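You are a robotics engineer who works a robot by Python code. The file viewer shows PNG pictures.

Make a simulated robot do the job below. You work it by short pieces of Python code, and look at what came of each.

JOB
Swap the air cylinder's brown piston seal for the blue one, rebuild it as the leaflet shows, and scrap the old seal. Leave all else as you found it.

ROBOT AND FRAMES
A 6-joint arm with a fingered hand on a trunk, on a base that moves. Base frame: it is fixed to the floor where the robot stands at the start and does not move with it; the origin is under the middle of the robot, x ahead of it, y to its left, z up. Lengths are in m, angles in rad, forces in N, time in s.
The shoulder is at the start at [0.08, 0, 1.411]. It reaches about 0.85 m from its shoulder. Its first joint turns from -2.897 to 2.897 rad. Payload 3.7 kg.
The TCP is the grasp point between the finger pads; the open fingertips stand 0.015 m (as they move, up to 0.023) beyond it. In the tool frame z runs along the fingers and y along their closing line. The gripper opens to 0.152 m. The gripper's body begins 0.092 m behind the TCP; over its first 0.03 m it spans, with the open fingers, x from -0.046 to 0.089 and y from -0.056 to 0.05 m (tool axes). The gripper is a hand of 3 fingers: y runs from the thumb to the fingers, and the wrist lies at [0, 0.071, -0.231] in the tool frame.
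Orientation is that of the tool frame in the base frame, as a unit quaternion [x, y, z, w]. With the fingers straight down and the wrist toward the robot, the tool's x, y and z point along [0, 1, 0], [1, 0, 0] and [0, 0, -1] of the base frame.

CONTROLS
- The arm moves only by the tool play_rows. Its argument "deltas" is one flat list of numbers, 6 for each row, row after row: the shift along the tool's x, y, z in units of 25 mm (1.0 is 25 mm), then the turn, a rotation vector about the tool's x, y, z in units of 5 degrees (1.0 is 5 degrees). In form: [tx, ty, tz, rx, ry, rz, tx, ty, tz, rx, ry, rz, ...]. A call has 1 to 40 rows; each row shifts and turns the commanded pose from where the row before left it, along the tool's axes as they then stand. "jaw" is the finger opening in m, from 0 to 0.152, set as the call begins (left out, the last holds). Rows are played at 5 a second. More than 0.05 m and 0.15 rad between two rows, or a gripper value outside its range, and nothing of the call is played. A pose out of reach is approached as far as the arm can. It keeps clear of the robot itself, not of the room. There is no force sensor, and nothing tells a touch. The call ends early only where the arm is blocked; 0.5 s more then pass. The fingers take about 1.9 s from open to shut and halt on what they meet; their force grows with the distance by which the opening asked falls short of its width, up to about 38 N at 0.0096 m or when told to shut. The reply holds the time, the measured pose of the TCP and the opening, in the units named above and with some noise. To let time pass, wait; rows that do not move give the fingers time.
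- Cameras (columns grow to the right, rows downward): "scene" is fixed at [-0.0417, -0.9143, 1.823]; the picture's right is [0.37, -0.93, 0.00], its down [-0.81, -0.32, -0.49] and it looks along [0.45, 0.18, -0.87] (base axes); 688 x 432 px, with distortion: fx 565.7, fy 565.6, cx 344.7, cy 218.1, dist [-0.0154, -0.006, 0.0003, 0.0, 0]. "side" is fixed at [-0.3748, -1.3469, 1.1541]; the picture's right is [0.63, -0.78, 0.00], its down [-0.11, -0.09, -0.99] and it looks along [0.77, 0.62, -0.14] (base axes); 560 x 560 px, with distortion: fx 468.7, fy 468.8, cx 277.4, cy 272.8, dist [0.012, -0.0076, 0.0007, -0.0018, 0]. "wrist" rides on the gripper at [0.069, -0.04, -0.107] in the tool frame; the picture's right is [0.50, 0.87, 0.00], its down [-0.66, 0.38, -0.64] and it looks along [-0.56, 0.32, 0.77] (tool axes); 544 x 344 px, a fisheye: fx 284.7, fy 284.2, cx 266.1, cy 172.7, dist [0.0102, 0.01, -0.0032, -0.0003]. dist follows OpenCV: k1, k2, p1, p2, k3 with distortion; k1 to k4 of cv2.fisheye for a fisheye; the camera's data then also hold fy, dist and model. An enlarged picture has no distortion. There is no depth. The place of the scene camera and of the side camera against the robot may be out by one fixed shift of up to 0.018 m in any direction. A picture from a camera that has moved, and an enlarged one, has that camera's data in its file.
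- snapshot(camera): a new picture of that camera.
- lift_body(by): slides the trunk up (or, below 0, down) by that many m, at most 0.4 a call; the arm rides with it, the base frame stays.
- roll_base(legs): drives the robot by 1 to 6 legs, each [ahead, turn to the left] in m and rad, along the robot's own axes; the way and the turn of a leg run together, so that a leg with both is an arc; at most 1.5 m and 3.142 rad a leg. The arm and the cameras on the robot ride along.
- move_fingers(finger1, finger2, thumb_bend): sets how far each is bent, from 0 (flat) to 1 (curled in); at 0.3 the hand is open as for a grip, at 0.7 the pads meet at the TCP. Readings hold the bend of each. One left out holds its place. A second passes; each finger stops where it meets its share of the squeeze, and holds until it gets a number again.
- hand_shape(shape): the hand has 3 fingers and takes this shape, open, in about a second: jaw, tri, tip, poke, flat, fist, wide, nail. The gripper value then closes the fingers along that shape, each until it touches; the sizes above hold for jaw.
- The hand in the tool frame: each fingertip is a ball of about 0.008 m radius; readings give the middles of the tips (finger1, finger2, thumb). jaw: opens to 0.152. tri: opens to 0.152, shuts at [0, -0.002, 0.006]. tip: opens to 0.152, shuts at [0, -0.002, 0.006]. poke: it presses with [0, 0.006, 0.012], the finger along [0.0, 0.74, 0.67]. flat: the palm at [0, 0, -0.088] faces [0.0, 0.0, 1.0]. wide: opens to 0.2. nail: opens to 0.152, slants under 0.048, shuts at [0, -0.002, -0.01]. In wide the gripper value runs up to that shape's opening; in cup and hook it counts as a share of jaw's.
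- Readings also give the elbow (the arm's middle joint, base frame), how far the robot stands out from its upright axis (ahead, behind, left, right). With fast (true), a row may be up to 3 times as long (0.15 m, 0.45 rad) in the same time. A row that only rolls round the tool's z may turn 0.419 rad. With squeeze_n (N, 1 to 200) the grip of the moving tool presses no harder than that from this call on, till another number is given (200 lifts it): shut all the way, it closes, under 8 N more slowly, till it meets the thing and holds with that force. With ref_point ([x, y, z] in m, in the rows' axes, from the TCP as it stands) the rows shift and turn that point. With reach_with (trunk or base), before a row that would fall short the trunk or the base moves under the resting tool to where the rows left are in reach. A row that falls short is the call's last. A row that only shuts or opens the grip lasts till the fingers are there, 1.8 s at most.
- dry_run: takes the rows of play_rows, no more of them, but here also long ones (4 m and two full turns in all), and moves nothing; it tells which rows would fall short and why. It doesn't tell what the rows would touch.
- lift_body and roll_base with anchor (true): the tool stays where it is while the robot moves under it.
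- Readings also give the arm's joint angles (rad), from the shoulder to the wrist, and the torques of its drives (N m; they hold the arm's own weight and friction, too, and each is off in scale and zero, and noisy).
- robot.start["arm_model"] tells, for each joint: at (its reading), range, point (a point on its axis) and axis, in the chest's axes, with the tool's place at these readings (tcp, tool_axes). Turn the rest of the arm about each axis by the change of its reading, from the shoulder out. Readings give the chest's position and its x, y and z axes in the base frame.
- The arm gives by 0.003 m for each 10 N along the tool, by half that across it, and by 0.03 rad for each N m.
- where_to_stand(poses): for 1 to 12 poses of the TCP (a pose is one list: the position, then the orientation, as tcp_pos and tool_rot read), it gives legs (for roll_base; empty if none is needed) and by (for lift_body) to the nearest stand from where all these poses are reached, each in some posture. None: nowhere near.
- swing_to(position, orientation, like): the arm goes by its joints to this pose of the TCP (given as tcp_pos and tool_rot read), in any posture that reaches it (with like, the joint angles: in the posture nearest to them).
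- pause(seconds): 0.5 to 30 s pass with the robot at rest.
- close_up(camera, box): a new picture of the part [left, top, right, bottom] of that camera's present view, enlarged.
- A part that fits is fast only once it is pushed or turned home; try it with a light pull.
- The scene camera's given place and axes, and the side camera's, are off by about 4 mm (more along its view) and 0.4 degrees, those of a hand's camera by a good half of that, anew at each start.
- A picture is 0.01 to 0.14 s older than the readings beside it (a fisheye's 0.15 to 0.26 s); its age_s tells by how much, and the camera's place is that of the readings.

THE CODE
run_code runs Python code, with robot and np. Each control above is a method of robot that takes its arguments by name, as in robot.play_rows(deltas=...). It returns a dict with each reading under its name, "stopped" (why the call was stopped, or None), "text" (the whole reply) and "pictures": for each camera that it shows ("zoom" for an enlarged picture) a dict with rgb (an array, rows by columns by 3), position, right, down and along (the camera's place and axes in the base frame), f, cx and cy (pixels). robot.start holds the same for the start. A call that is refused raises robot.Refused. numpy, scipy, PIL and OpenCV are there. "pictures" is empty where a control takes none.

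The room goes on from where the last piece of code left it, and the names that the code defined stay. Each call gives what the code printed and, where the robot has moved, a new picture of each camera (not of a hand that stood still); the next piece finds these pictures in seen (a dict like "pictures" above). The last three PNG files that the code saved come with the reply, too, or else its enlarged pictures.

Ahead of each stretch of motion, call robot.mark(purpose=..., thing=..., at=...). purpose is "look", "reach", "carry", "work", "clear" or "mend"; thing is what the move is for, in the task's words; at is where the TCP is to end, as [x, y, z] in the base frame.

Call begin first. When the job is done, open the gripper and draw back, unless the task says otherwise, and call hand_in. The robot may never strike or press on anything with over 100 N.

Request:
begin()

```text
The code runs in /workdir/runs/start0.
time_s: 0.0
tcp_pos: [0.0212, -0.5007, 1.0679]
tool_rot: [0.707, 0.707, 0.0, -0.001]
gripper_width: 0.152
shape: jaw
bend: [0.3, 0.3, 0.3]
fingertips: [[0.0725, 0.0418, 0.006], [-0.0725, 0.0413, 0.0061], [0.0003, -0.0841, 0.0056]]
joint angles: [1.546, 0.759, 0.0, 1.381, -0.791, -2.011, -1.944]
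joint torques: [1.06, 18.18, 0.01, 4.12, -0.48, 0.2, 0.12]
elbow: [0.0854, -0.2619, 1.1892]
trunk travel left (down, up): [-0.771, 0.069]
robot x, y, heading: [0.0, -0.002, -0.001]
stands out: [0.268, 0.268, 0.304, 0.585]
chest position: [-0.0005, 0.0006, 1.4104]
chest axes: [[1.0, 0.0, 0.0], [0.0, 1.0, 0.0002], [0.0, -0.0002, 1.0]]
at 0 s; pictures: scene, wrist, side
```

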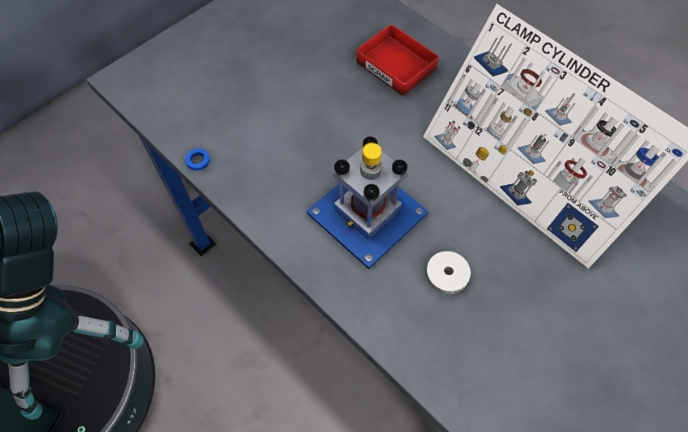

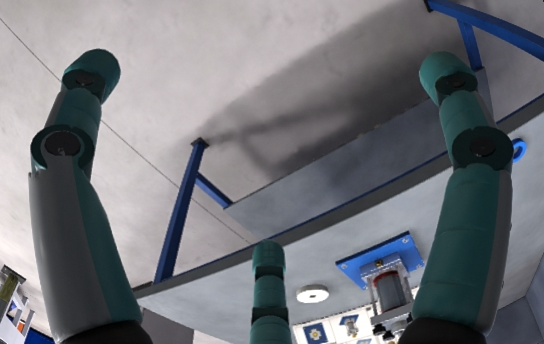

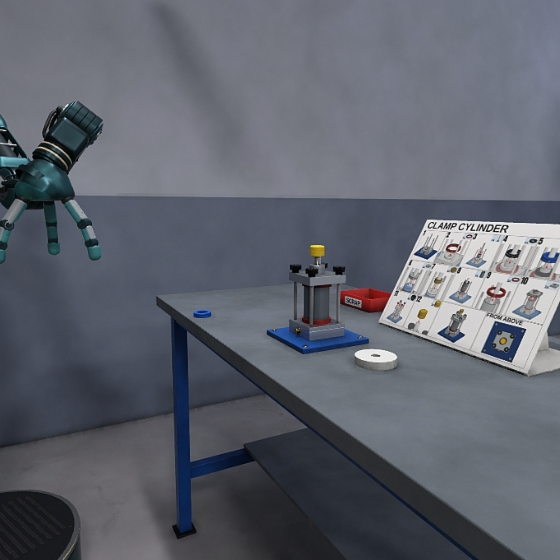

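```python
import numpy as np, cv2
from PIL import Image
print(robot.start.keys())
print(robot.start['arm_model'])
for k,v in robot.start['pictures'].items():
    print(k,{a:(b if a!='rgb' else b.shape) for a,b in v.items()})
def cu(cam,box,name):
    r=robot.close_up(camera=cam,box=box)
    p=r['pictures']['zoom']
    Image.fromarray(p['rgb']).save(name)
    print(name,p['rgb'].shape,{a:b for a,b in p.items() if a!='rgb'})
    return p
z1=cu('scene',[415,0,688,275],'a.png')
z2=cu('side',[370,205,560,385],'b.png')
z3=cu('side',[255,230,385,360],'c.png')
```

```text
dict_keys(['stopped', 'text', 'time_s', 'tcp_pos', 'tool_rot', 'gripper_width', 'shape', 'bend', 'fingertips', 'joint angles', 'joint torques', 'elbow', 'trunk travel left (down, up)', 'robot x, y, heading', 'stands out', 'chest position', 'chest axes', 'pictures', 'arm_model'])
{'at': [1.54619, 0.75835, 0.0, 1.38125, -0.78976, -2.00992, -1.94465], 'range': [[-2.86234, 2.86234], [-1.15192, 2.16421], [0.0, 0.0], [0.03491, 2.56563], [-2.86234, 2.86234], [-2.00713, 0.95993], [-3.00197, 3.00197]], 'point': [[0.08, 0.0003, 0.0983], [0.08, 0.0003, 0.0001], [0.0818, -0.0702, -0.0743], [0.0865, -0.2599, -0.2235], [0.0887, -0.3493, -0.208], [0.0924, -0.4992, -0.1121], [0.0474, -0.4992, -0.1657]], 'axis': [[0.0, -0.0002, -1.0], [-0.9997, -0.0247, 0.0], [0.0, 0.0, 0.0], [-0.9997, -0.0247, 0.0], [0.0208, -0.8421, 0.5389], [-0.7132, 0.3652, 0.5983], [-0.643, -0.001, -0.7659]], 'slides': [False, False, False, False, False, False, False], 'tcp': [0.0216, -0.4994, -0.3426], 'tool_axes': [[-0.0007, 1.0, -0.0007], [1.0, 0.0007, -0.0003], [-0.0003, -0.0007, -1.0]]}
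scene {'position': array([-0.0417, -0.9143,  1.823 ]), 'right': array([ 0.3701, -0.929 ,  0.    ]), 'down': array([-0.8115, -0.3233, -0.4867]), 'along': array([ 0.4521,  0.1802, -0.8736]), 'f': 565.7, 'cx': 344.7, 'cy': 218.1, 'fy': 565.6, 'dist': array([-0.0154, -0.006 ,  0.0003,  0.    ,  0.    ]), 'model': 'radial', 'age_s': 0.105, 'rgb': (432, 688, 3)}
wrist {'position': array([-0.0199, -0.4296,  1.1753]), 'right': array([ 8.654e-01,  5.012e-01, -7.000e-04]), 'down': array([ 0.3839, -0.6621,  0.6435]), 'along': array([ 0.3221, -0.5572, -0.7654]), 'f': 284.7, 'cx': 266.1, 'cy': 172.7, 'fy': 284.2, 'dist': array([ 0.0102,  0.01  , -0.0032, -0.0003]), 'model': 'fisheye', 'age_s': 0.172, 'rgb': (344, 544, 3)}
side {'position': array([-0.3748, -1.3469,  1.1541]), 'right': array([ 0.6293, -0.7772,  0.    ]), 'down': array([-0.1107, -0.0896, -0.9898]), 'along': array([ 0.7692,  0.6229, -0.1425]), 'f': 468.7, 'cx': 277.4, 'cy': 272.8, 'fy': 468.8, 'dist': array([ 0.012 , -0.0076,  0.0007, -0.0018,  0.    ]), 'model': 'radial', 'age_s': 0.075, 'rgb': (560, 560, 3)}
a.png (433, 688, 3) {'position': array([-0.0417, -0.9143,  1.823 ]), 'right': array([ 0.3701, -0.929 ,  0.    ]), 'down': array([-0.8115, -0.3233, -0.4867]), 'along': array([ 0.4521,  0.1802, -0.8736]), 'f': 882.8, 'cx': 139.4, 'cy': 343.8, 'age_s': 0.105}
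b.png (560, 560, 3) {'position': array([-0.3748, -1.3469,  1.1541]), 'right': array([ 0.6293, -0.7772,  0.    ]), 'down': array([-0.1107, -0.0896, -0.9898]), 'along': array([ 0.7692,  0.6229, -0.1425]), 'f': 1381.1, 'cx': -272.9, 'cy': 214.7, 'age_s': 0.075}
c.png (560, 560, 3) {'position': array([-0.3748, -1.3469,  1.1541]), 'right': array([ 0.6293, -0.7772,  0.    ]), 'down': array([-0.1107, -0.0896, -0.9898]), 'along': array([ 0.7692,  0.6229, -0.1425]), 'f': 2017.3, 'cx': 96.4, 'cy': 184.7, 'age_s': 0.075}
at 0 s; pictures: a.png, b.png, c.png
```

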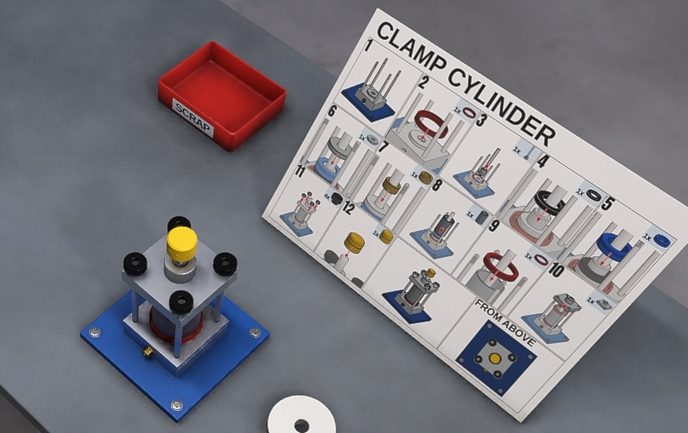

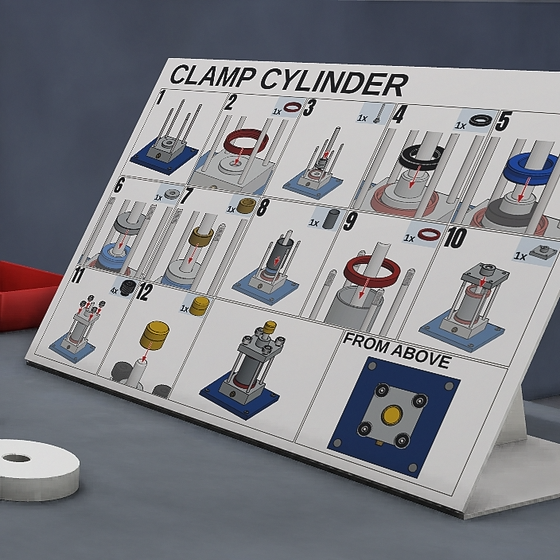

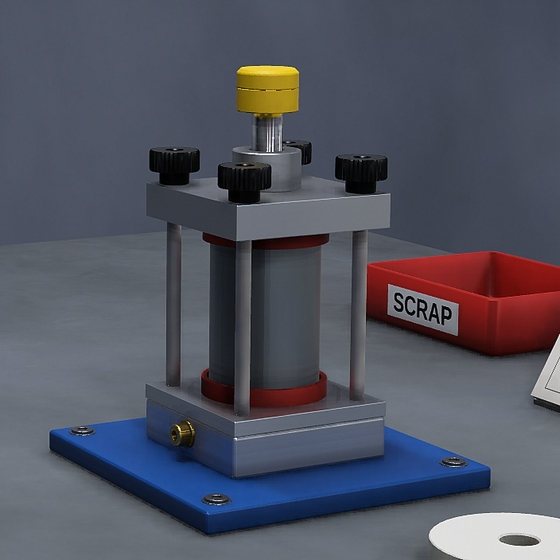

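```python
z=cu('side',[405,232,485,312],'a.png')
z=cu('side',[475,232,560,317],'b.png')
z=cu('side',[380,275,470,365],'c.png')
```

```text
a.png (560, 560, 3) {'position': array([-0.3748, -1.3469,  1.1541]), 'right': array([ 0.6293, -0.7772,  0.    ]), 'down': array([-0.1107, -0.0896, -0.9898]), 'along': array([ 0.7692,  0.6229, -0.1425]), 'f': 3279.3, 'cx': -893.2, 'cy': 285.9, 'age_s': 0.075}
b.png (560, 560, 3) {'position': array([-0.3748, -1.3469,  1.1541]), 'right': array([ 0.6293, -0.7772,  0.    ]), 'down': array([-0.1107, -0.0896, -0.9898]), 'along': array([ 0.7692,  0.6229, -0.1425]), 'f': 3089.2, 'cx': -1303.0, 'cy': 269.3, 'age_s': 0.075}
c.png (560, 560, 3) {'position': array([-0.3748, -1.3469,  1.1541]), 'right': array([ 0.6293, -0.7772,  0.    ]), 'down': array([-0.1107, -0.0896, -0.9898]), 'along': array([ 0.7692,  0.6229, -0.1425]), 'f': 2914.6, 'cx': -638.2, 'cy': -13.1, 'age_s': 0.075}
at 0 s; pictures: a.png, b.png, c.png
```

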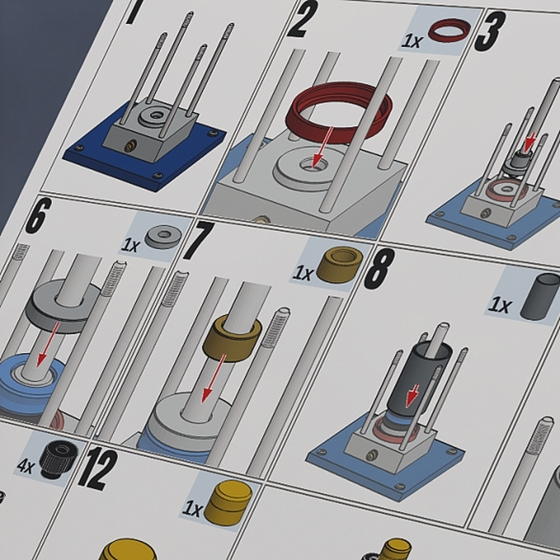

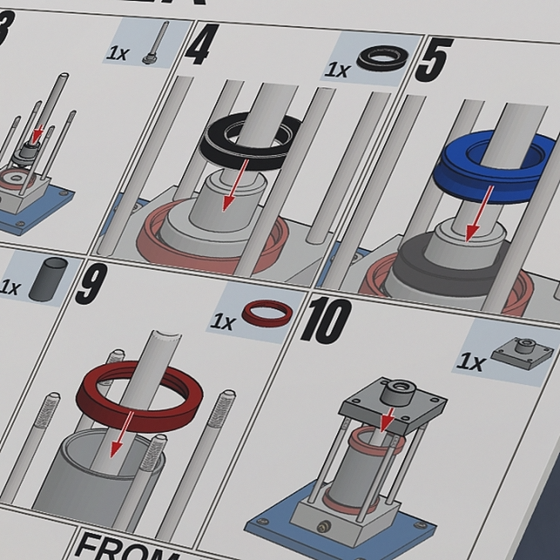

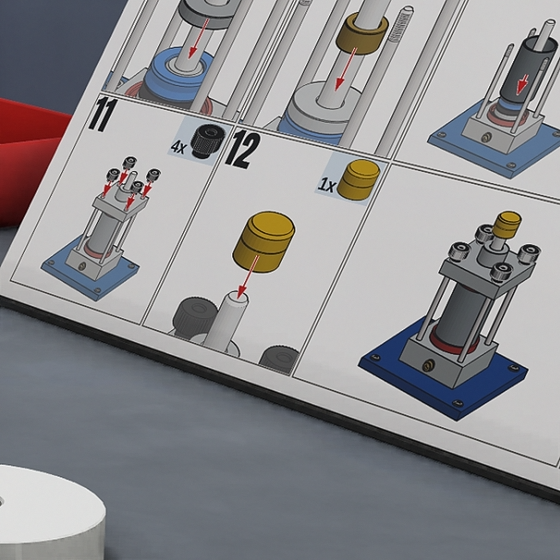

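```python
z=cu('scene',[455,25,590,110],'a.png')
z=cu('scene',[555,95,688,200],'b.png')
z=cu('scene',[425,75,560,190],'c.png')
```

```text
a.png (433, 688, 3) {'position': array([-0.0417, -0.9143,  1.823 ]), 'right': array([ 0.3701, -0.929 ,  0.    ]), 'down': array([-0.8115, -0.3233, -0.4867]), 'along': array([ 0.4521,  0.1802, -0.8736]), 'f': 2849.6, 'cx': -555.4, 'cy': 978.5, 'age_s': 0.105}
b.png (433, 688, 3) {'position': array([-0.0417, -0.9143,  1.823 ]), 'right': array([ 0.3701, -0.929 ,  0.    ]), 'down': array([-0.8115, -0.3233, -0.4867]), 'along': array([ 0.4521,  0.1802, -0.8736]), 'f': 2311.6, 'cx': -748.3, 'cy': 507.2, 'age_s': 0.105}
c.png (433, 688, 3) {'position': array([-0.0417, -0.9143,  1.823 ]), 'right': array([ 0.3701, -0.929 ,  0.    ]), 'down': array([-0.8115, -0.3233, -0.4867]), 'along': array([ 0.4521,  0.1802, -0.8736]), 'f': 2121.2, 'cx': -211.8, 'cy': 538.7, 'age_s': 0.105}
at 0 s; pictures: a.png, b.png, c.png
```

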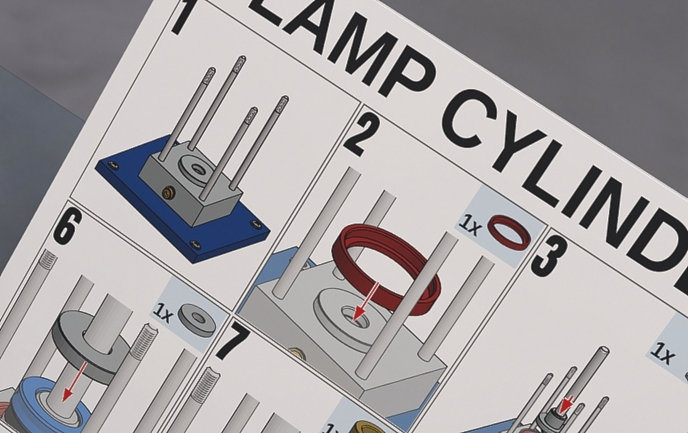

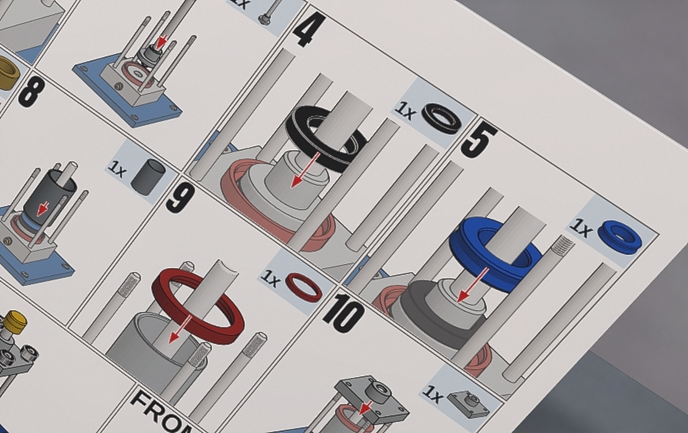

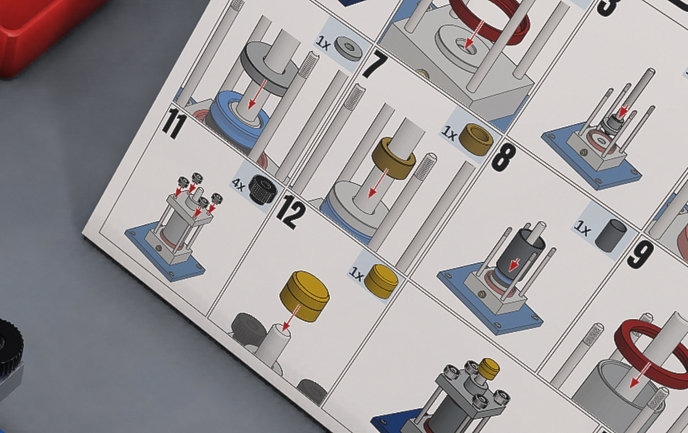

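```python
zs=cu('scene',[300,130,440,275],'a.png')
zb=cu('scene',[170,140,230,180],'b.png')
zd=cu('side',[280,238,355,313],'c.png')
```

```text
a.png (433, 688, 3) {'position': array([-0.0417, -0.9143,  1.823 ]), 'right': array([ 0.3701, -0.929 ,  0.    ]), 'down': array([-0.8115, -0.3233, -0.4867]), 'along': array([ 0.4521,  0.1802, -0.8736]), 'f': 1688.4, 'cx': 268.4, 'cy': 263.1, 'age_s': 0.105}
b.png (433, 688, 3) {'position': array([-0.0417, -0.9143,  1.823 ]), 'right': array([ 0.3701, -0.929 ,  0.    ]), 'down': array([-0.8115, -0.3233, -0.4867]), 'along': array([ 0.4521,  0.1802, -0.8736]), 'f': 6109.6, 'cx': 1908.8, 'cy': 845.2, 'age_s': 0.105}
c.png (560, 560, 3) {'position': array([-0.3748, -1.3469,  1.1541]), 'right': array([ 0.6293, -0.7772,  0.    ]), 'down': array([-0.1107, -0.0896, -0.9898]), 'along': array([ 0.7692,  0.6229, -0.1425]), 'f': 3498.2, 'cx': -19.7, 'cy': 259.7, 'age_s': 0.075}
at 0 s; pictures: a.png, b.png, c.png
```

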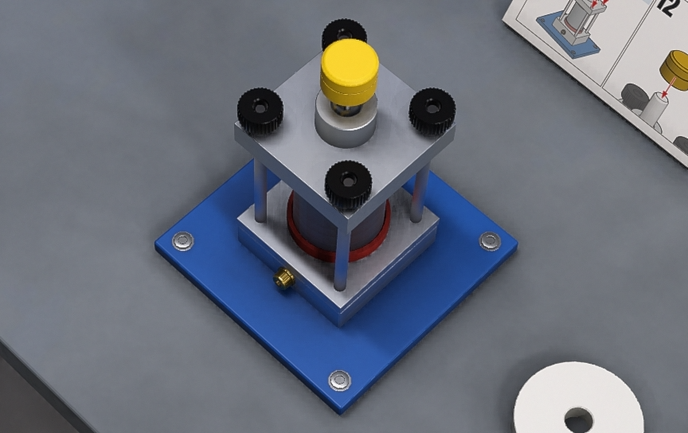

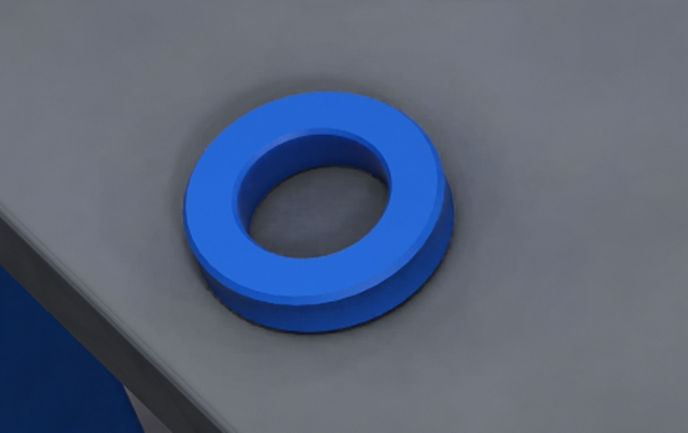

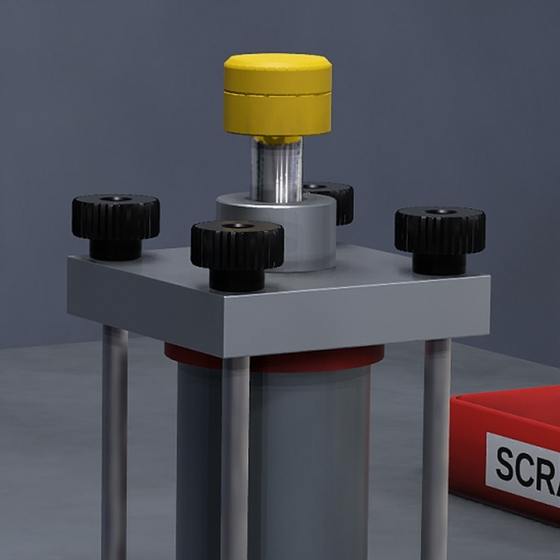

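```python
from scipy.spatial.transform import Rotation as R
from scipy.optimize import least_squares
np.set_printoptions(precision=4,suppress=True,linewidth=150)
def ray(p,u,v):
    f=p['f']; fy=p.get('fy',f)
    if 'dist' in p and p['dist'] is not None:
        K=np.array([[f,0,p['cx']],[0,fy,p['cy']],[0,0,1.]])
        pt=np.array([[[u,v]]],float)
        if p['model']=='fisheye':
            x,y=cv2.fisheye.undistortPoints(pt,K,np.array(p['dist'],float))[0,0]
        else:
            x,y=cv2.undistortPoints(pt,K,np.array(p['dist'],float))[0,0]
    else:
        x=(u-p['cx'])/f; y=(v-p['cy'])/fy
    d=x*np.array(p['right'])+y*np.array(p['down'])+np.array(p['along'])
    return np.array(p['position'],float), d/np.linalg.norm(d)
def proj(p,X):
    X=np.atleast_2d(np.array(X,float))
    M=np.array([p['right'],p['down'],p['along']])
    c=(X-np.array(p['position']))@np.linalg.inv(M)
    f=p['f']; fy=p.get('fy',f)
    x=c[:,0]/c[:,2]; y=c[:,1]/c[:,2]
    if 'dist' in p and p['dist'] is not None:
        k=p['dist']
        if p['model']=='fisheye':
            r=np.hypot(c[:,0],c[:,1]); th=np.arctan2(r,c[:,2])
            td=th*(1+k[0]*th**2+k[1]*th**4+k[2]*th**6+k[3]*th**8)
            x=c[:,0]/np.maximum(r,1e-12)*td; y=c[:,1]/np.maximum(r,1e-12)*td
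        else:
            r2=x*x+y*y; s=1+k[0]*r2+k[1]*r2*r2
            x,y=x*s+2*k[2]*x*y+k[3]*(r2+2*x*x), y*s+k[2]*(r2+2*y*y)+2*k[3]*x*y
    return np.stack([f*x+p['cx'],fy*y+p['cy']],1)
def tri(*obs):
    A=np.zeros((3,3));b=np.zeros(3);rs=[]
    for p,u,v in obs:
        o,d=ray(p,u,v);M=np.eye(3)-np.outer(d,d);A+=M;b+=M@o;rs.append((o,M))
    X=np.linalg.solve(A,b)
    return X,[round(float(np.linalg.norm(M@(X-o))),4) for o,M in rs]
def onz(p,u,v,z):
    o,d=ray(p,u,v); return o+d*(z-o[2])/d[2]
pts={'cap':((349,61),(278,60)),'nutL':((260,106),(116,199)),'nutF':((348,180),(237,226)),'nutR':((432,105),(440,212))}
for k,(a,b) in pts.items(): print(k,tri((zs,*a),(zd,*b)))
pts={'boltL':((183,239),(82,429)),'boltF':((339,379),(215,497)),'boltR':((490,239),(453,461)),'port':((282,281),(178,435)),'disc':((578,419),(519,540)),'plateL':((155,243),(51,431)),'plateF':((341,410),(208,515)),'plateR':((518,243),(490,468))}
for k,(a,b) in pts.items(): print(k,tri((zs,*a),(z3,*b)))
S=robot.start['pictures']
print('blue',tri((S['scene'],197.5,157.5),(S['side'],203,312)))
print('table corner',tri((S['scene'],88,80),(S['side'],157,296)))
```

```text
cap (array([ 0.4901, -0.7552,  1.0631]), [0.0047, 0.0047])
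nutL (array([ 0.4716, -0.7091,  1.0195]), [0.0045, 0.0045])
nutF (array([ 0.4433, -0.7736,  1.0195]), [0.0045, 0.0045])
nutR (array([ 0.5092, -0.8009,  1.019 ]), [0.0047, 0.0047])
boltL (array([ 0.454 , -0.6604,  0.8632]), [0.004, 0.004])
boltF (array([ 0.3969, -0.7912,  0.8633]), [0.004, 0.004])
boltR (array([ 0.5292, -0.8479,  0.8618]), [0.0042, 0.0042])
port (array([ 0.4428, -0.7345,  0.8748]), [0.0039, 0.0039])
disc (array([ 0.4255, -0.9388,  0.8645]), [0.0044, 0.0044])
plateL (array([ 0.446 , -0.6443,  0.8609]), [0.0045, 0.0045])
plateF (array([ 0.379 , -0.7996,  0.8602]), [0.0043, 0.0043])
plateR (array([ 0.5344, -0.8661,  0.8601]), [0.0046, 0.0046])
blue (array([ 0.4808, -0.3822,  0.8608]), [0.005, 0.005])
table corner (array([ 0.5862, -0.0341,  0.8477]), [0.005, 0.005])
at 0 s; pictures: none, as the robot has not moved
```

```python
import time
zh=cu('side',[0,130,135,270],'a.png')
zh2=cu('scene',[0,270,170,432],'b.png')
zw=cu('wrist',[290,220,450,344],'c.png')
```

```text
a.png (560, 560, 3) {'position': array([-0.3748, -1.3469,  1.1541]), 'right': array([ 0.6293, -0.7772,  0.    ]), 'down': array([-0.1107, -0.0896, -0.9898]), 'along': array([ 0.7692,  0.6229, -0.1425]), 'f': 1878.5, 'cx': 1116.6, 'cy': 571.1, 'age_s': 0.075}
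b.png (433, 688, 3) {'position': array([-0.0417, -0.9143,  1.823 ]), 'right': array([ 0.3701, -0.929 ,  0.    ]), 'down': array([-0.8115, -0.3233, -0.4867]), 'along': array([ 0.4521,  0.1802, -0.8736]), 'f': 1494.8, 'cx': 928.6, 'cy': -137.5, 'age_s': 0.105}
c.png (544, 544, 3) {'position': array([-0.0199, -0.4296,  1.1753]), 'right': array([ 0.8654,  0.5012, -0.0007]), 'down': array([ 0.3839, -0.6621,  0.6435]), 'along': array([ 0.3221, -0.5572, -0.7654]), 'f': 691.1, 'cx': -58.7, 'cy': -67.6, 'age_s': 0.172}
at 0 s; pictures: a.png, b.png, c.png
```

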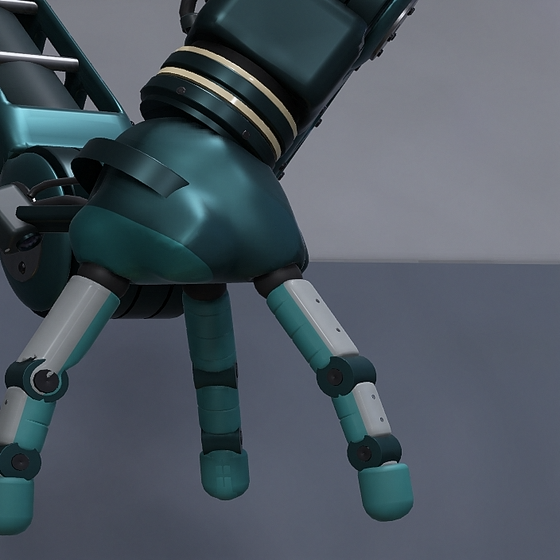

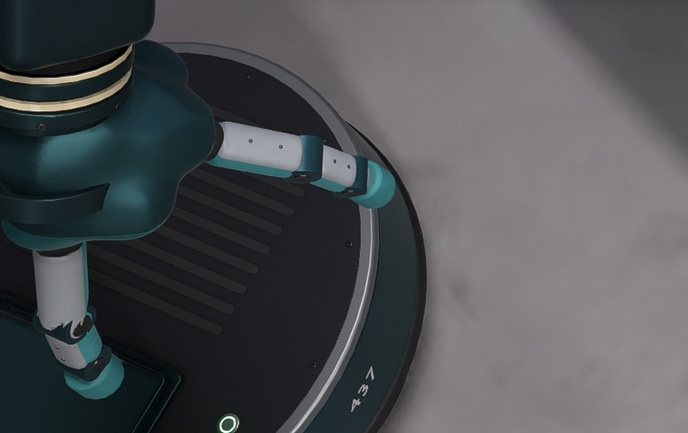

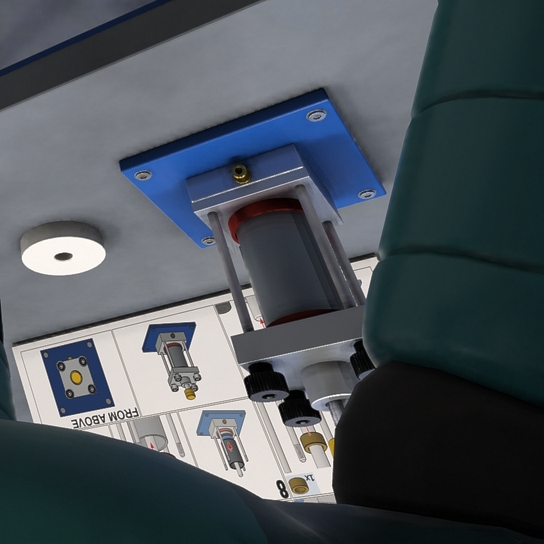

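```python
AM=robot.start['arm_model']
q0=np.array(AM['at']); RNG=np.array(AM['range']); PT=np.array(AM['point']); AX=np.array(AM['axis'])
T0=np.eye(4); T0[:3,:3]=R.from_matrix(np.array(AM['tool_axes']).T).as_matrix(); T0[:3,3]=AM['tcp']
IDX=[0,1,3,4,5,6]
def rotm(a,t):
    a=a/np.linalg.norm(a); K=np.array([[0,-a[2],a[1]],[a[2],0,-a[0]],[-a[1],a[0],0]])
    return np.eye(3)+np.sin(t)*K+(1-np.cos(t))*K@K
def fk(q,full=False):
    T=np.eye(4); ps=[];axs=[]
    for i in IDX:
        ps.append(T[:3,:3]@PT[i]+T[:3,3]); axs.append(T[:3,:3]@AX[i]/np.linalg.norm(AX[i]))
        E=np.eye(4); E[:3,:3]=rotm(AX[i],q[i]-q0[i]); E[:3,3]=PT[i]-E[:3,:3]@PT[i]
        T=T@E
    T=T@T0
    return (T,np.array(ps),np.array(axs)) if full else T
def ik(Tt,q,it=40,clip=True):
    q=np.array(q,float)
    for _ in range(it):
        T,ps,axs=fk(q,True)
        e=np.r_[Tt[:3,3]-T[:3,3],0.3*R.from_matrix(Tt[:3,:3]@T[:3,:3].T).as_rotvec()]
        if np.linalg.norm(e)<1e-5: break
        J=np.vstack([np.cross(axs,T[:3,3]-ps).T,0.3*axs.T])
        dq=J.T@np.linalg.solve(J@J.T+1e-5*np.eye(6),e)
        m=np.abs(dq).max()
        if m>0.4: dq*=0.4/m
        q[IDX]+=dq
        if clip: q=np.clip(q,RNG[:,0],RNG[:,1])
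    return q,np.linalg.norm(e)
def Rdown(yaw):
    # tool y points along heading 'yaw' (rad) in the base frame, z down
    y=np.array([np.cos(yaw),np.sin(yaw),0]); z=np.array([0,0,-1.]); return np.stack([np.cross(y,z),y,z],1)
def mk(p,Rm):
    T=np.eye(4);T[:3,:3]=Rm;T[:3,3]=p;return T
rng=np.random.default_rng(0)
def allik(Tt,n=30):
    sols=[]
    for _ in range(n):
        q,e=ik(Tt,rng.uniform(RNG[:,0],RNG[:,1]),60)
        if e<1e-4 and not any(np.abs(q-s).max()<0.05 for s in sols): sols.append(q)
    return sols
print(fk(np.array([0,0,0,0,0,0,0.]),True))
for yaw in range(-180,180,30):
    print(yaw,[np.round(s,2) for s in allik(mk([0.55,0,-0.40],Rdown(np.radians(yaw))),14)])
nv=np.array([0.917,-0.399,0]);tv=np.array([0.399,0.917,0])
for k,uv in {'tableA':(88,80),'tableB':(447,431),'leafL':(423,138),'leafR':(588,268),'binN':(402,95),'far':(290,0)}.items():
    X=onz(S['scene'],*uv,0.85); print(k,X,X@nv,X@tv)
for k,uv in {'bin1':(356,50),'bin2':(391,25),'bin3':(439,58),'bin4':(405,85)}.items():
    X=onz(S['scene'],*uv,0.885); print(k,X,X@nv,X@tv)
print('leaf top',tri((S['scene'],497,5),(S['side'],426,220)))
```

```text
(array([[-0.0002,  0.7661,  0.6428,  0.1739],
       [ 1.    ,  0.0003,  0.0001,  0.0002],
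       [-0.0001,  0.6428, -0.7661, -0.825 ],
       [ 0.    ,  0.    ,  0.    ,  1.    ]]), array([[ 0.08  ,  0.0003,  0.0983],
       [ 0.08  ,  0.0003,  0.0001],
       [ 0.1151,  0.0003, -0.3412],
       [ 0.08  ,  0.0003, -0.4249],
       [ 0.08  ,  0.0002, -0.6029],
       [ 0.0799,  0.0002, -0.6729]]), array([[ 0.    , -0.0002, -1.    ],
       [ 0.0001, -1.    ,  0.0002],
       [ 0.0001, -1.    ,  0.0002],
       [ 0.0001, -0.0002, -1.    ],
       [ 0.0002, -1.    ,  0.0001],
       [-0.    , -0.0001, -1.    ]]))
-180 []
-150 [array([ 0.09,  0.44,  0.  ,  1.75,  0.38, -1.59,  2.66])]
-120 [array([ 0.14,  0.52,  0.  ,  1.62,  0.66, -1.78,  2.21])]
-90 []
-60 []
-30 []
0 []
30 []
60 []
90 []
120 [array([-0.14,  0.52,  0.  ,  1.62, -0.65, -1.78, -2.21])]
150 []
tableA [ 0.5808 -0.033   0.85  ] 0.5457756363331777 0.2014853029584149
tableB [ 0.1543 -1.0158  0.85  ] 0.5467828161355419 -0.8698869703320897
leafL [ 0.7061 -0.7966  0.85  ] 0.965313784453653 -0.4487393537893682
leafR [ 0.5315 -1.1788  0.85  ] 0.9577431746486551 -0.868919455911847
binN [ 0.8031 -0.716   0.85  ] 1.0221423274697399 -0.3361044429255527
far [ 0.9947 -0.3531  0.85  ] 1.0530603225033006 0.07313667499212613
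bin1 [ 0.8608 -0.5824  0.885 ] 1.0216849377721504 -0.19059506371752058
bin2 [ 0.9667 -0.6296  0.885 ] 1.1377009816290788 -0.19157867124782732
bin3 [ 0.9072 -0.7654  0.885 ] 1.13728566399163 -0.33993268932464576
bin4 [ 0.8022 -0.72    0.885 ] 1.0229105855317788 -0.34011691668706834
leaf top (array([ 0.8436, -0.864 ,  1.1145]), [0.0031, 0.0031])
at 0 s; pictures: none, as the robot has not moved
```

```python
# analytic IK (spherical wrist) in chest frame
Tz=fk(np.zeros(7)); _,PZ,AZ=fk(np.zeros(7),True)
Wt=np.linalg.inv(Tz)@np.r_[PZ[4],1]; print('wrist in tool',Wt)
def aik(Tt):
    W=(Tt@Wt)[:3]-np.array([0.08,0,0]); out=[]
    a=np.array([0.0351,-0.3412]); b=np.array([-0.0351,-0.2617]); La=np.linalg.norm(a);Lb=np.linalg.norm(b)
    aa=np.arctan2(a[0],-a[1]); ab=np.arctan2(b[0],-b[1])
    for sg in (1,-1):
        q1=-np.arctan2(sg*W[1],sg*W[0]); r=sg*np.hypot(W[0],W[1]); D=np.hypot(r,W[2])
        c=(D*D-La*La-Lb*Lb)/(2*La*Lb)
        if abs(c)>1: continue
        for s2 in (1,-1):
            g=s2*np.arccos(c); q4=g-ab+aa
            q2=np.arctan2(r,-W[2])-np.arctan2(Lb*np.sin(g),La+Lb*np.cos(g))-aa
            R3=rotm(np.array([0,0,-1.]),q1)@rotm(np.array([0,-1.,0]),q2+q4)
            M=R3.T@Tt[:3,:3]@Tz[:3,:3].T
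            e=R.from_matrix(M).as_euler('ZYZ')
            for (u,v,w) in ((e[0],e[1],e[2]),(e[0]+np.pi,-e[1],e[2]+np.pi)):
                wr=lambda x:(x+np.pi)%(2*np.pi)-np.pi
                q=np.array([q1,q2,0,q4,wr(-u),-v,wr(-w)])
                m=np.minimum(q-RNG[:,0],RNG[:,1]-q)[IDX].min()
                out.append((m,q))
    out.sort(key=lambda t:-t[0]); return out
o=aik(mk([0.55,0,-0.40],Rdown(np.radians(120)))); print(o[0],fk(o[0][1]))
import warnings; warnings.filterwarnings('ignore')
for h in (-0.30,-0.40,-0.47,-0.55,-0.62):
    print('h',h)
    for d in (0.25,0.3,0.35,0.4,0.45,0.5,0.55,0.6,0.65,0.7):
        s=''
        for yaw in range(0,360,5):
            o=aik(mk([0.08+d,0,h],Rdown(np.radians(yaw))))
            ok=[q for m,q in o if m>0.02]
            s+='.' if not ok else ('B' if len(ok)>1 else ('n' if ok[0][5]<0 else 'p'))
        print('%.2f'%d,s)
```

```text
wrist in tool [ 0.0001  0.0708 -0.2305  1.    ]
(np.float64(0.22928000268525106), array([-0.14  ,  0.5157,  0.    ,  1.6181, -0.6549, -1.7778, -2.2119])) [[-0.8661 -0.4998  0.      0.5499]
 [-0.4998  0.8661 -0.0002  0.0003]
 [ 0.0001 -0.0002 -1.     -0.4001]
 [ 0.      0.      0.      1.    ]]
h -0.3
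0.25 ........................................................................
0.30 ........................................................................
0.35 ........................................................................
0.40 ........................................................................
0.45 ...........................nnnnnnn.....nnnnnnn..........................
0.50 .......................nnnnnnnnnnn.....nnnnnnnnnnn......................
0.55 ...................nnnnnnnnnnnnnnn.....nnnnnnnnnnnnnnn..................
0.60 ...................nnnnnnnnnnnnnnnn...nnnnnnnnnnnnnnnn..................
0.65 ...........................Bnnnnnnn...nnnnnnnB..........................
0.70 ........................................................................
h -0.4
0.25 ..........................nnnnn...........nnnnn.........................
0.30 .........................nnnnnnnnn.....nnnnnnnnn........................
0.35 ........................nnnnnnnnnn.....nnnnnnnnnn.......................
0.40 ......................nnnnnnnnnnnn.....nnnnnnnnnnnn.....................
0.45 ....................nnnnnnnnnnnnnnn...nnnnnnnnnnnnnnn...................
0.50 ..................nnnnnnnnnnnnnnnnn...nnnnnnnnnnnnnnnnn.................
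0.55 ..............nnnnnnnnnnnnnnnnnnnnn...nnnnnnnnnnnnnnnnnnnnn.............
0.60 ......................nnnnnnnnnnnnn...nnnnnnnnnnnnn.....................
0.65 .................................BB...BB................................
0.70 ........................................................................
h -0.47
0.25 ......................nnnnnnnnnnnnn...nnnnnnnnnnnnn.....................
0.30 .....................nnnnnnnnnnnnnn...nnnnnnnnnnnnnn....................
0.35 ....................nnnnnnnnnnnnnnn...nnnnnnnnnnnnnnn...................
0.40 ..................nnnnnnnnnnnnnnnnn...nnnnnnnnnnnnnnnnn.................
0.45 ................nnnnnnnnnnnnnnnnnnn...nnnnnnnnnnnnnnnnnnn...............
0.50 ........Bnnnnnnnnnnnnnnnnnnnnnnnnnn...nnnnnnnnnnnnnnnnnnnnnnnnnnB.......
0.55 ..................nnnnnnnnnnnnnnnnn...nnnnnnnnnnnnnnnnn.................
0.60 ..........................Bnnnnnnnn...nnnnnnnnB.........................
0.65 ........................................................................
0.70 ........................................................................
h -0.55
0.25 .................nnnnnnnnnnnnnnnnnn...nnnnnnnnnnnnnnnnnn................
0.30 ................nnnnnnnnnnnnnnnnnnn...nnnnnnnnnnnnnnnnnnn...............
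0.35 ...............nnnnnnnnnnnnnnnnnnnn...nnnnnnnnnnnnnnnnnnnn..............
0.40 .............nnnnnnnnnnnnnnnnnnnnnn...nnnnnnnnnnnnnnnnnnnnnn............
0.45 .....Bnnnnnnnnnnnnnnnnnnnnnnnnnnnnn...nnnnnnnnnnnnnnnnnnnnnnnnnnnnnB....
0.50 .................nnnnnnnnnnnnnnnnnn...nnnnnnnnnnnnnnnnnn................
0.55 .........................nnnnBBBBnn...nnBBBBnnnn........................
0.60 ........................................................................
0.65 ........................................................................
0.70 ........................................................................
h -0.62
0.25 ............nnnnnnnnnnnnnnnnnnnnBBnn.nnBBnnnnnnnnnnnnnnnnnnnn...........
0.30 ...........nnnnnnnnnnnnnnnnnnnnnBnn...nnBnnnnnnnnnnnnnnnnnnnnn..........
0.35 .......nnnnnnnnnnnnnnnnnnnnnnnnnBnn...nnBnnnnnnnnnnnnnnnnnnnnnnnnn......
0.40 .....BBnnnnnnnnnnnnnnnnnnnnnnnnBBnn...nnBBnnnnnnnnnnnnnnnnnnnnnnnnBB....
0.45 .................nnnnnnnnnnnnBBBBnn...nnBBBBnnnnnnnnnnnn................
0.50 .........................BBBBBBBBBnn.nnBBBBBBBBB........................
0.55 ........................................................................
0.60 ........................................................................
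0.65 ........................................................................
0.70 ........................................................................
at 0 s; pictures: none, as the robot has not moved
```

```python
from PIL import ImageDraw
def pose(r): return mk(r['tcp_pos'],R.from_quat(r['tool_rot']).as_matrix())
def tips(r):
    T=pose(r); return np.array(r['fingertips'])@T[:3,:3].T+T[:3,3]
def overlay(p,pts,name,col=(255,0,0),scale=1,circ=None,lines=None):
    im=Image.fromarray(p['rgb']); im=im.resize((im.width*scale,im.height*scale),Image.LANCZOS); d=ImageDraw.Draw(im)
    if pts is not None and len(pts):
        for u,v in (proj(p,pts)+0.5)*scale-0.5:
            d.line([u-5,v,u+5,v],fill=col); d.line([u,v-5,u,v+5],fill=col)
    for c in (circ or []):
        a=np.linspace(0,2*np.pi,48,endpoint=False); X=np.array(c[0])+c[1]*np.stack([np.cos(a),np.sin(a),0*a],1)
        for u,v in (proj(p,X)+0.5)*scale-0.5: d.ellipse([u-0.8,v-0.8,u+0.8,v+0.8],fill=c[2] if len(c)>2 else col)
    for L in (lines or []):
        d.line([tuple(x) for x in (proj(p,L)+0.5)*scale-0.5],fill=col)
    im.save(name)
rs=[robot.snapshot(camera='wrist') for _ in range(6)]
print(rs[0].keys())
for r in rs: print(r.get('tcp_pos'),r.get('tool_rot'),r.get('time_s'),r['pictures']['wrist']['position'])
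tp=tips(robot.start); print(tp)
overlay(zh,tp,'a.png'); overlay(zh2,tp,'b.png'); overlay(S['wrist'],tp,'c.png',scale=2)
print(proj(zh,tp),proj(zh2,tp),proj(S['wrist'],tp))
```

```text
dict_keys(['stopped', 'text', 'taken', 'pictures'])
None None None [-0.0199 -0.4296  1.1753]
None None None [-0.0199 -0.4296  1.1753]
None None None [-0.0199 -0.4296  1.1753]
None None None [-0.0199 -0.4296  1.1753]
None None None [-0.0199 -0.4296  1.1753]
None None None [-0.0199 -0.4296  1.1753]
[[ 0.063  -0.4282  1.0619]
 [ 0.0625 -0.5732  1.0616]
 [-0.0629 -0.5004  1.0624]]
[[223.4552 490.3226]
 [379.9361 511.6971]
 [  5.3713 523.6561]] [[157.0492 102.2554]
 [390.9478 201.9917]
 [124.59   382.1542]] [[424.5011  80.972 ]
 [265.2588 249.4949]
 [106.8224  80.0953]]
at 0 s; pictures: a.png, b.png, c.png
```

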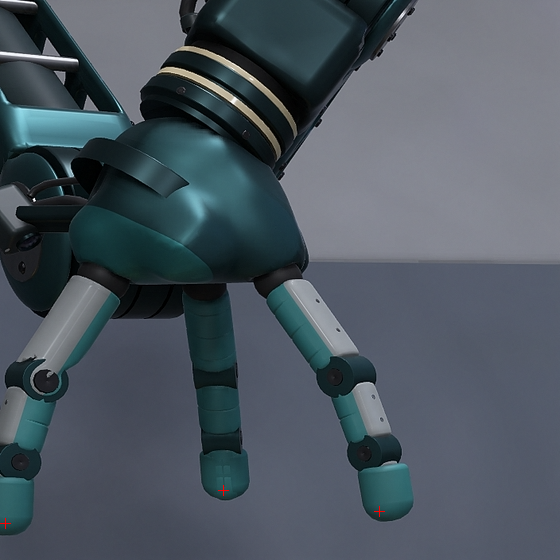

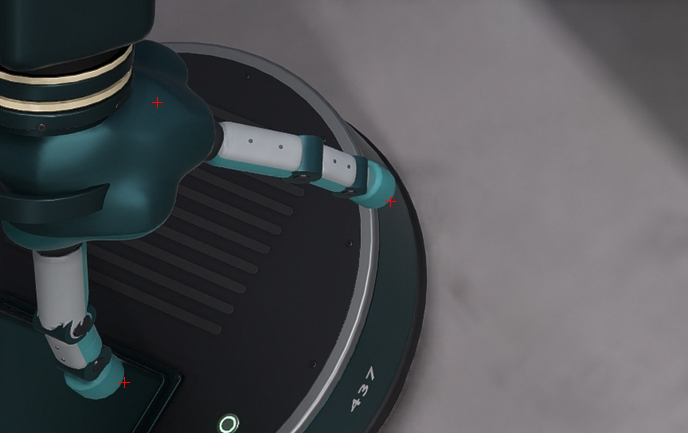

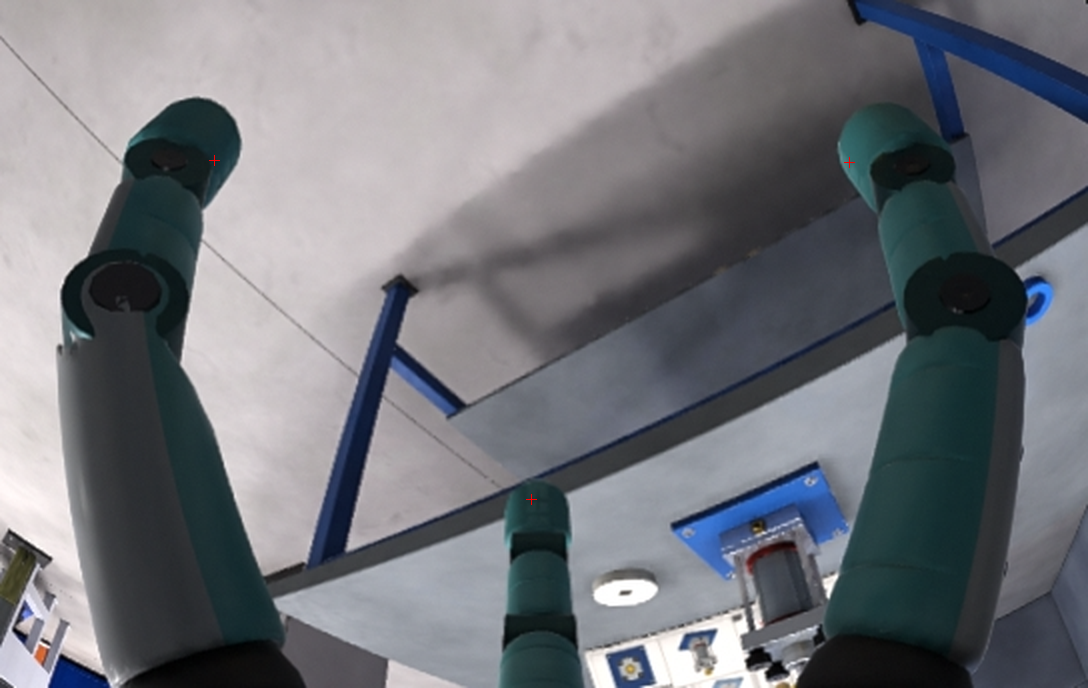

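```python
def feas(d,h,yaw,mm=0.03):
    o=aik(mk([0.08+d,0,h],Rdown(np.radians(yaw))))
    return any(m>mm and q[5]<0 and q[6]<0.3 and q[3]>0.35 for m,q in o)
ds=np.arange(0.40,0.60,0.01); hs=np.arange(-0.47,-0.38,0.01)
LO=np.zeros((len(ds),len(hs)));HI=LO.copy()
for i,d in enumerate(ds):
    for j,h in enumerate(hs):
        ys=[y for y in range(20,180,2) if feas(d,h,y)]
        LO[i,j],HI[i,j]=(min(ys),max(ys)) if ys else (180,0)
print(LO.astype(int)); print(HI[:,0])
from scipy.interpolate import RegularGridInterpolator as RGI
fl=RGI((ds,hs),LO,bounds_error=False,fill_value=180); fh=RGI((ds,hs),HI,bounds_error=False,fill_value=0)
res=[]
for ns in np.arange(0.22,0.321,0.01):
  for ts in np.arange(-0.75,-0.35,0.02):
    for h in (-0.46,-0.44,-0.42):
        w=[]
        for sn,st in ((-1,-1),(1,-1),(1,1),(-1,1)):
            p=np.array([0.751+0.0355*sn-ns,-0.496+0.0355*st-ts]); d=np.hypot(*p); rho=np.degrees(np.arctan2(p[1],p[0]))
            be=np.degrees(np.arctan2(-st,-sn)); lo=fl((d,h))+rho; hi=fh((d,h))+rho
            w.append(max(min(hi,c+28)-max(lo,c-28) for c in be+120*np.arange(-2,4)))
        res.append((sum(1/max(x,1) for x in w),ns,ts,h,np.round(w)))
res.sort(key=lambda r:r[0])
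for r in res[:12]: print(r)
```

```text
[[ 92  94  96 100 102 104 108 110 114]
 [ 90  92  96  98 100 104 106 108 112]
 [ 88  90  94  96  98 102 104 106 110]
 [ 86  88  92  94  96 100 102 104 108]
 [ 84  86  90  92  94  98 100 102 106]
 [ 82  84  88  90  92  96  98 100 104]
 [ 78  82  84  88  90  94  96  98 102]
 [ 76  80  82  86  88  90  94  96  98]
 [ 72  76  80  82  86  88  90  94  96]
 [ 66  72  76  78  82  86  88  90  94]
 [ 40  64  70  74  78  82  84  88  90]
 [ 52  48  42  68  74  78  82  84  88]
 [ 62  58  54  50  64  72  76  80  84]
 [ 72  68  64  60  58  54  68  74  78]
 [ 80  78  74  70  68  64  60  58  54]
 [ 90  86  82  80  76  74  70  68  64]
 [ 98  94  90  88  84  82  78  76  74]
 [106 102  98  96  92  90  88  84  82]
 [114 110 106 104 100  98  96  92  90]
 [122 118 114 112 108 106 104 100  98]]
[170. 170. 170. 170. 170. 170. 170. 170. 170. 170. 170. 170. 170. 170. 172. 172. 172. 172. 172. 172.]
(np.float64(0.08413760930625461), np.float64(0.32000000000000006), np.float64(-0.69), -0.44, array([55., 56., 56., 33.]))
(np.float64(0.08467627787576855), np.float64(0.32000000000000006), np.float64(-0.71), -0.42, array([55., 56., 49., 35.]))
(np.float64(0.085905941330285), np.float64(0.32000000000000006), np.float64(-0.71), -0.44, array([56., 56., 46., 35.]))
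(np.float64(0.08672703189244149), np.float64(0.32000000000000006), np.float64(-0.69), -0.46, array([55., 56., 49., 33.]))
(np.float64(0.0871862259260838), np.float64(0.32000000000000006), np.float64(-0.6699999999999999), -0.46, array([52., 56., 56., 31.]))
(np.float64(0.08722113417955728), np.float64(0.31000000000000005), np.float64(-0.69), -0.42, array([52., 56., 51., 33.]))
(np.float64(0.08739940046909697), np.float64(0.32000000000000006), np.float64(-0.73), -0.42, array([56., 56., 40., 37.]))
(np.float64(0.08768121845710798), np.float64(0.31000000000000005), np.float64(-0.69), -0.44, array([54., 56., 48., 33.]))
(np.float64(0.08780801692110497), np.float64(0.31000000000000005), np.float64(-0.71), -0.42, array([55., 56., 43., 35.]))
(np.float64(0.08797610102699055), np.float64(0.31000000000000005), np.float64(-0.6699999999999999), -0.44, array([52., 56., 56., 30.]))
(np.float64(0.08896726535893712), np.float64(0.23), np.float64(-0.36999999999999966), -0.46, array([42., 49., 45., 45.]))
(np.float64(0.08982418649886617), np.float64(0.30000000000000004), np.float64(-0.6699999999999999), -0.42, array([49., 56., 55., 30.]))
at 0 s; pictures: none, as the robot has not moved
```

```python
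def onvert(p,u,v,c):
    # point on the ray nearest the vertical through c; gives signed lateral offset and z
    o,d=ray(p,u,v); s=((np.array(c[:2])-o[:2])@d[:2])/(d[:2]@d[:2]); X=o+s*d
    e=np.array([d[1],-d[0]]);e/=np.linalg.norm(e)
    return round(float((X[:2]-np.array(c[:2]))@e),4),round(float(X[2]),4)
C=np.array([0.4903,-0.755])
for k,uv in {'capL top':(224,63),'capR top':(332,63),'capL bot':(224,129),'rodL':(251,170),'rodR':(303,170),'bossL':(216,200),'bossR':(337,201),'bossRbot':(337,265),'redL':(164,352),'redR':(384,353),'tubeL':(177,450),'tubeR':(370,450)}.items(): print(k,onvert(zd,*uv,C))
for k,uv in {'nutF L top':(190,228),'R top':(284,229),'Lbot':(190,261),'neckL':(209,286),'neckR':(265,286),'rodL':(222,400),'rodR':(249,400)}.items(): print(k,onvert(zd,*uv,[0.4433,-0.7736]))
for k,uv in {'head corner top':(224,296),'bot':(224,358)}.items(): print(k,onvert(zd,*uv,[0.4433-0.0118,-0.7736-0.0047]))
for k,uv in {'red bot L top':(201,374),'red bot L bot':(201,395),'R':(327,376)}.items(): print(k,onvert(z3,*uv,C))
for k,uv in {'discL':(429,538),'discLb':(429,556),'holeL':(499,540),'holeR':(540,540)}.items(): print(k,onvert(z3,*uv,[0.4255,-0.9388]))
print([onz(zb,*uv,0.86) for uv in ((184,215),(446,180),(235,205),(392,183))])
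p1=cu('side',[185,295,221,331],'a.png'); p2=cu('side',[345,328,407,390],'b.png'); p3=cu('scene',[545,195,605,255],'c.png')
```

```text
capL top (-0.0115, 1.0631)
capR top (0.0207, 1.0633)
capL bot (-0.0113, 1.0432)
rodL (-0.003, 1.0309)
rodR (0.0125, 1.0311)
bossL (-0.0135, 1.0217)
bossR (0.0228, 1.0218)
bossRbot (0.0231, 1.0024)
redL (-0.0288, 0.9752)
redR (0.0376, 0.9759)
tubeL (-0.0246, 0.9449)
tubeR (0.0339, 0.946)
nutF L top (-0.009, 1.0198)
R top (0.0179, 1.0197)
Lbot (-0.0089, 1.0102)
neckL (-0.0034, 1.0029)
neckR (0.0127, 1.0031)
rodL (0.0006, 0.9696)
rodR (0.0084, 0.9697)
head corner top (0.0038, 1.002)
bot (0.004, 0.9841)
red bot L top (-0.0289, 0.9019)
red bot L bot (-0.0288, 0.8904)
R (0.0376, 0.9022)
discL (-0.0358, 0.8644)
discLb (-0.0356, 0.856)
holeL (-0.0046, 0.8652)
holeR (0.0135, 0.8665)
[array([ 0.4628, -0.3578,  0.86  ]), array([ 0.4885, -0.4005,  0.86  ]), array([ 0.4684, -0.3657,  0.86  ]), array([ 0.4841, -0.3912,  0.86  ])]
a.png (560, 560, 3) {'position': array([-0.3748, -1.3469,  1.1541]), 'right': array([ 0.6293, -0.7772,  0.    ]), 'down': array([-0.1107, -0.0896, -0.9898]), 'along': array([ 0.7692,  0.6229, -0.1425]), 'f': 7266.7, 'cx': 1431.7, 'cy': -342.5, 'age_s': 0.075}
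b.png (560, 560, 3) {'position': array([-0.3748, -1.3469,  1.1541]), 'right': array([ 0.6293, -0.7772,  0.    ]), 'down': array([-0.1107, -0.0896, -0.9898]), 'along': array([ 0.7692,  0.6229, -0.1425]), 'f': 4234.9, 'cx': -611.2, 'cy': -498.1, 'age_s': 0.075}
c.png (433, 688, 3) {'position': array([-0.0417, -0.9143,  1.823 ]), 'right': array([ 0.3701, -0.929 ,  0.    ]), 'down': array([-0.8115, -0.3233, -0.4867]), 'along': array([ 0.4521,  0.1802, -0.8736]), 'f': 4070.3, 'cx': -1318.0, 'cy': 166.7, 'age_s': 0.105}
at 0 s; pictures: a.png, b.png, c.png
```

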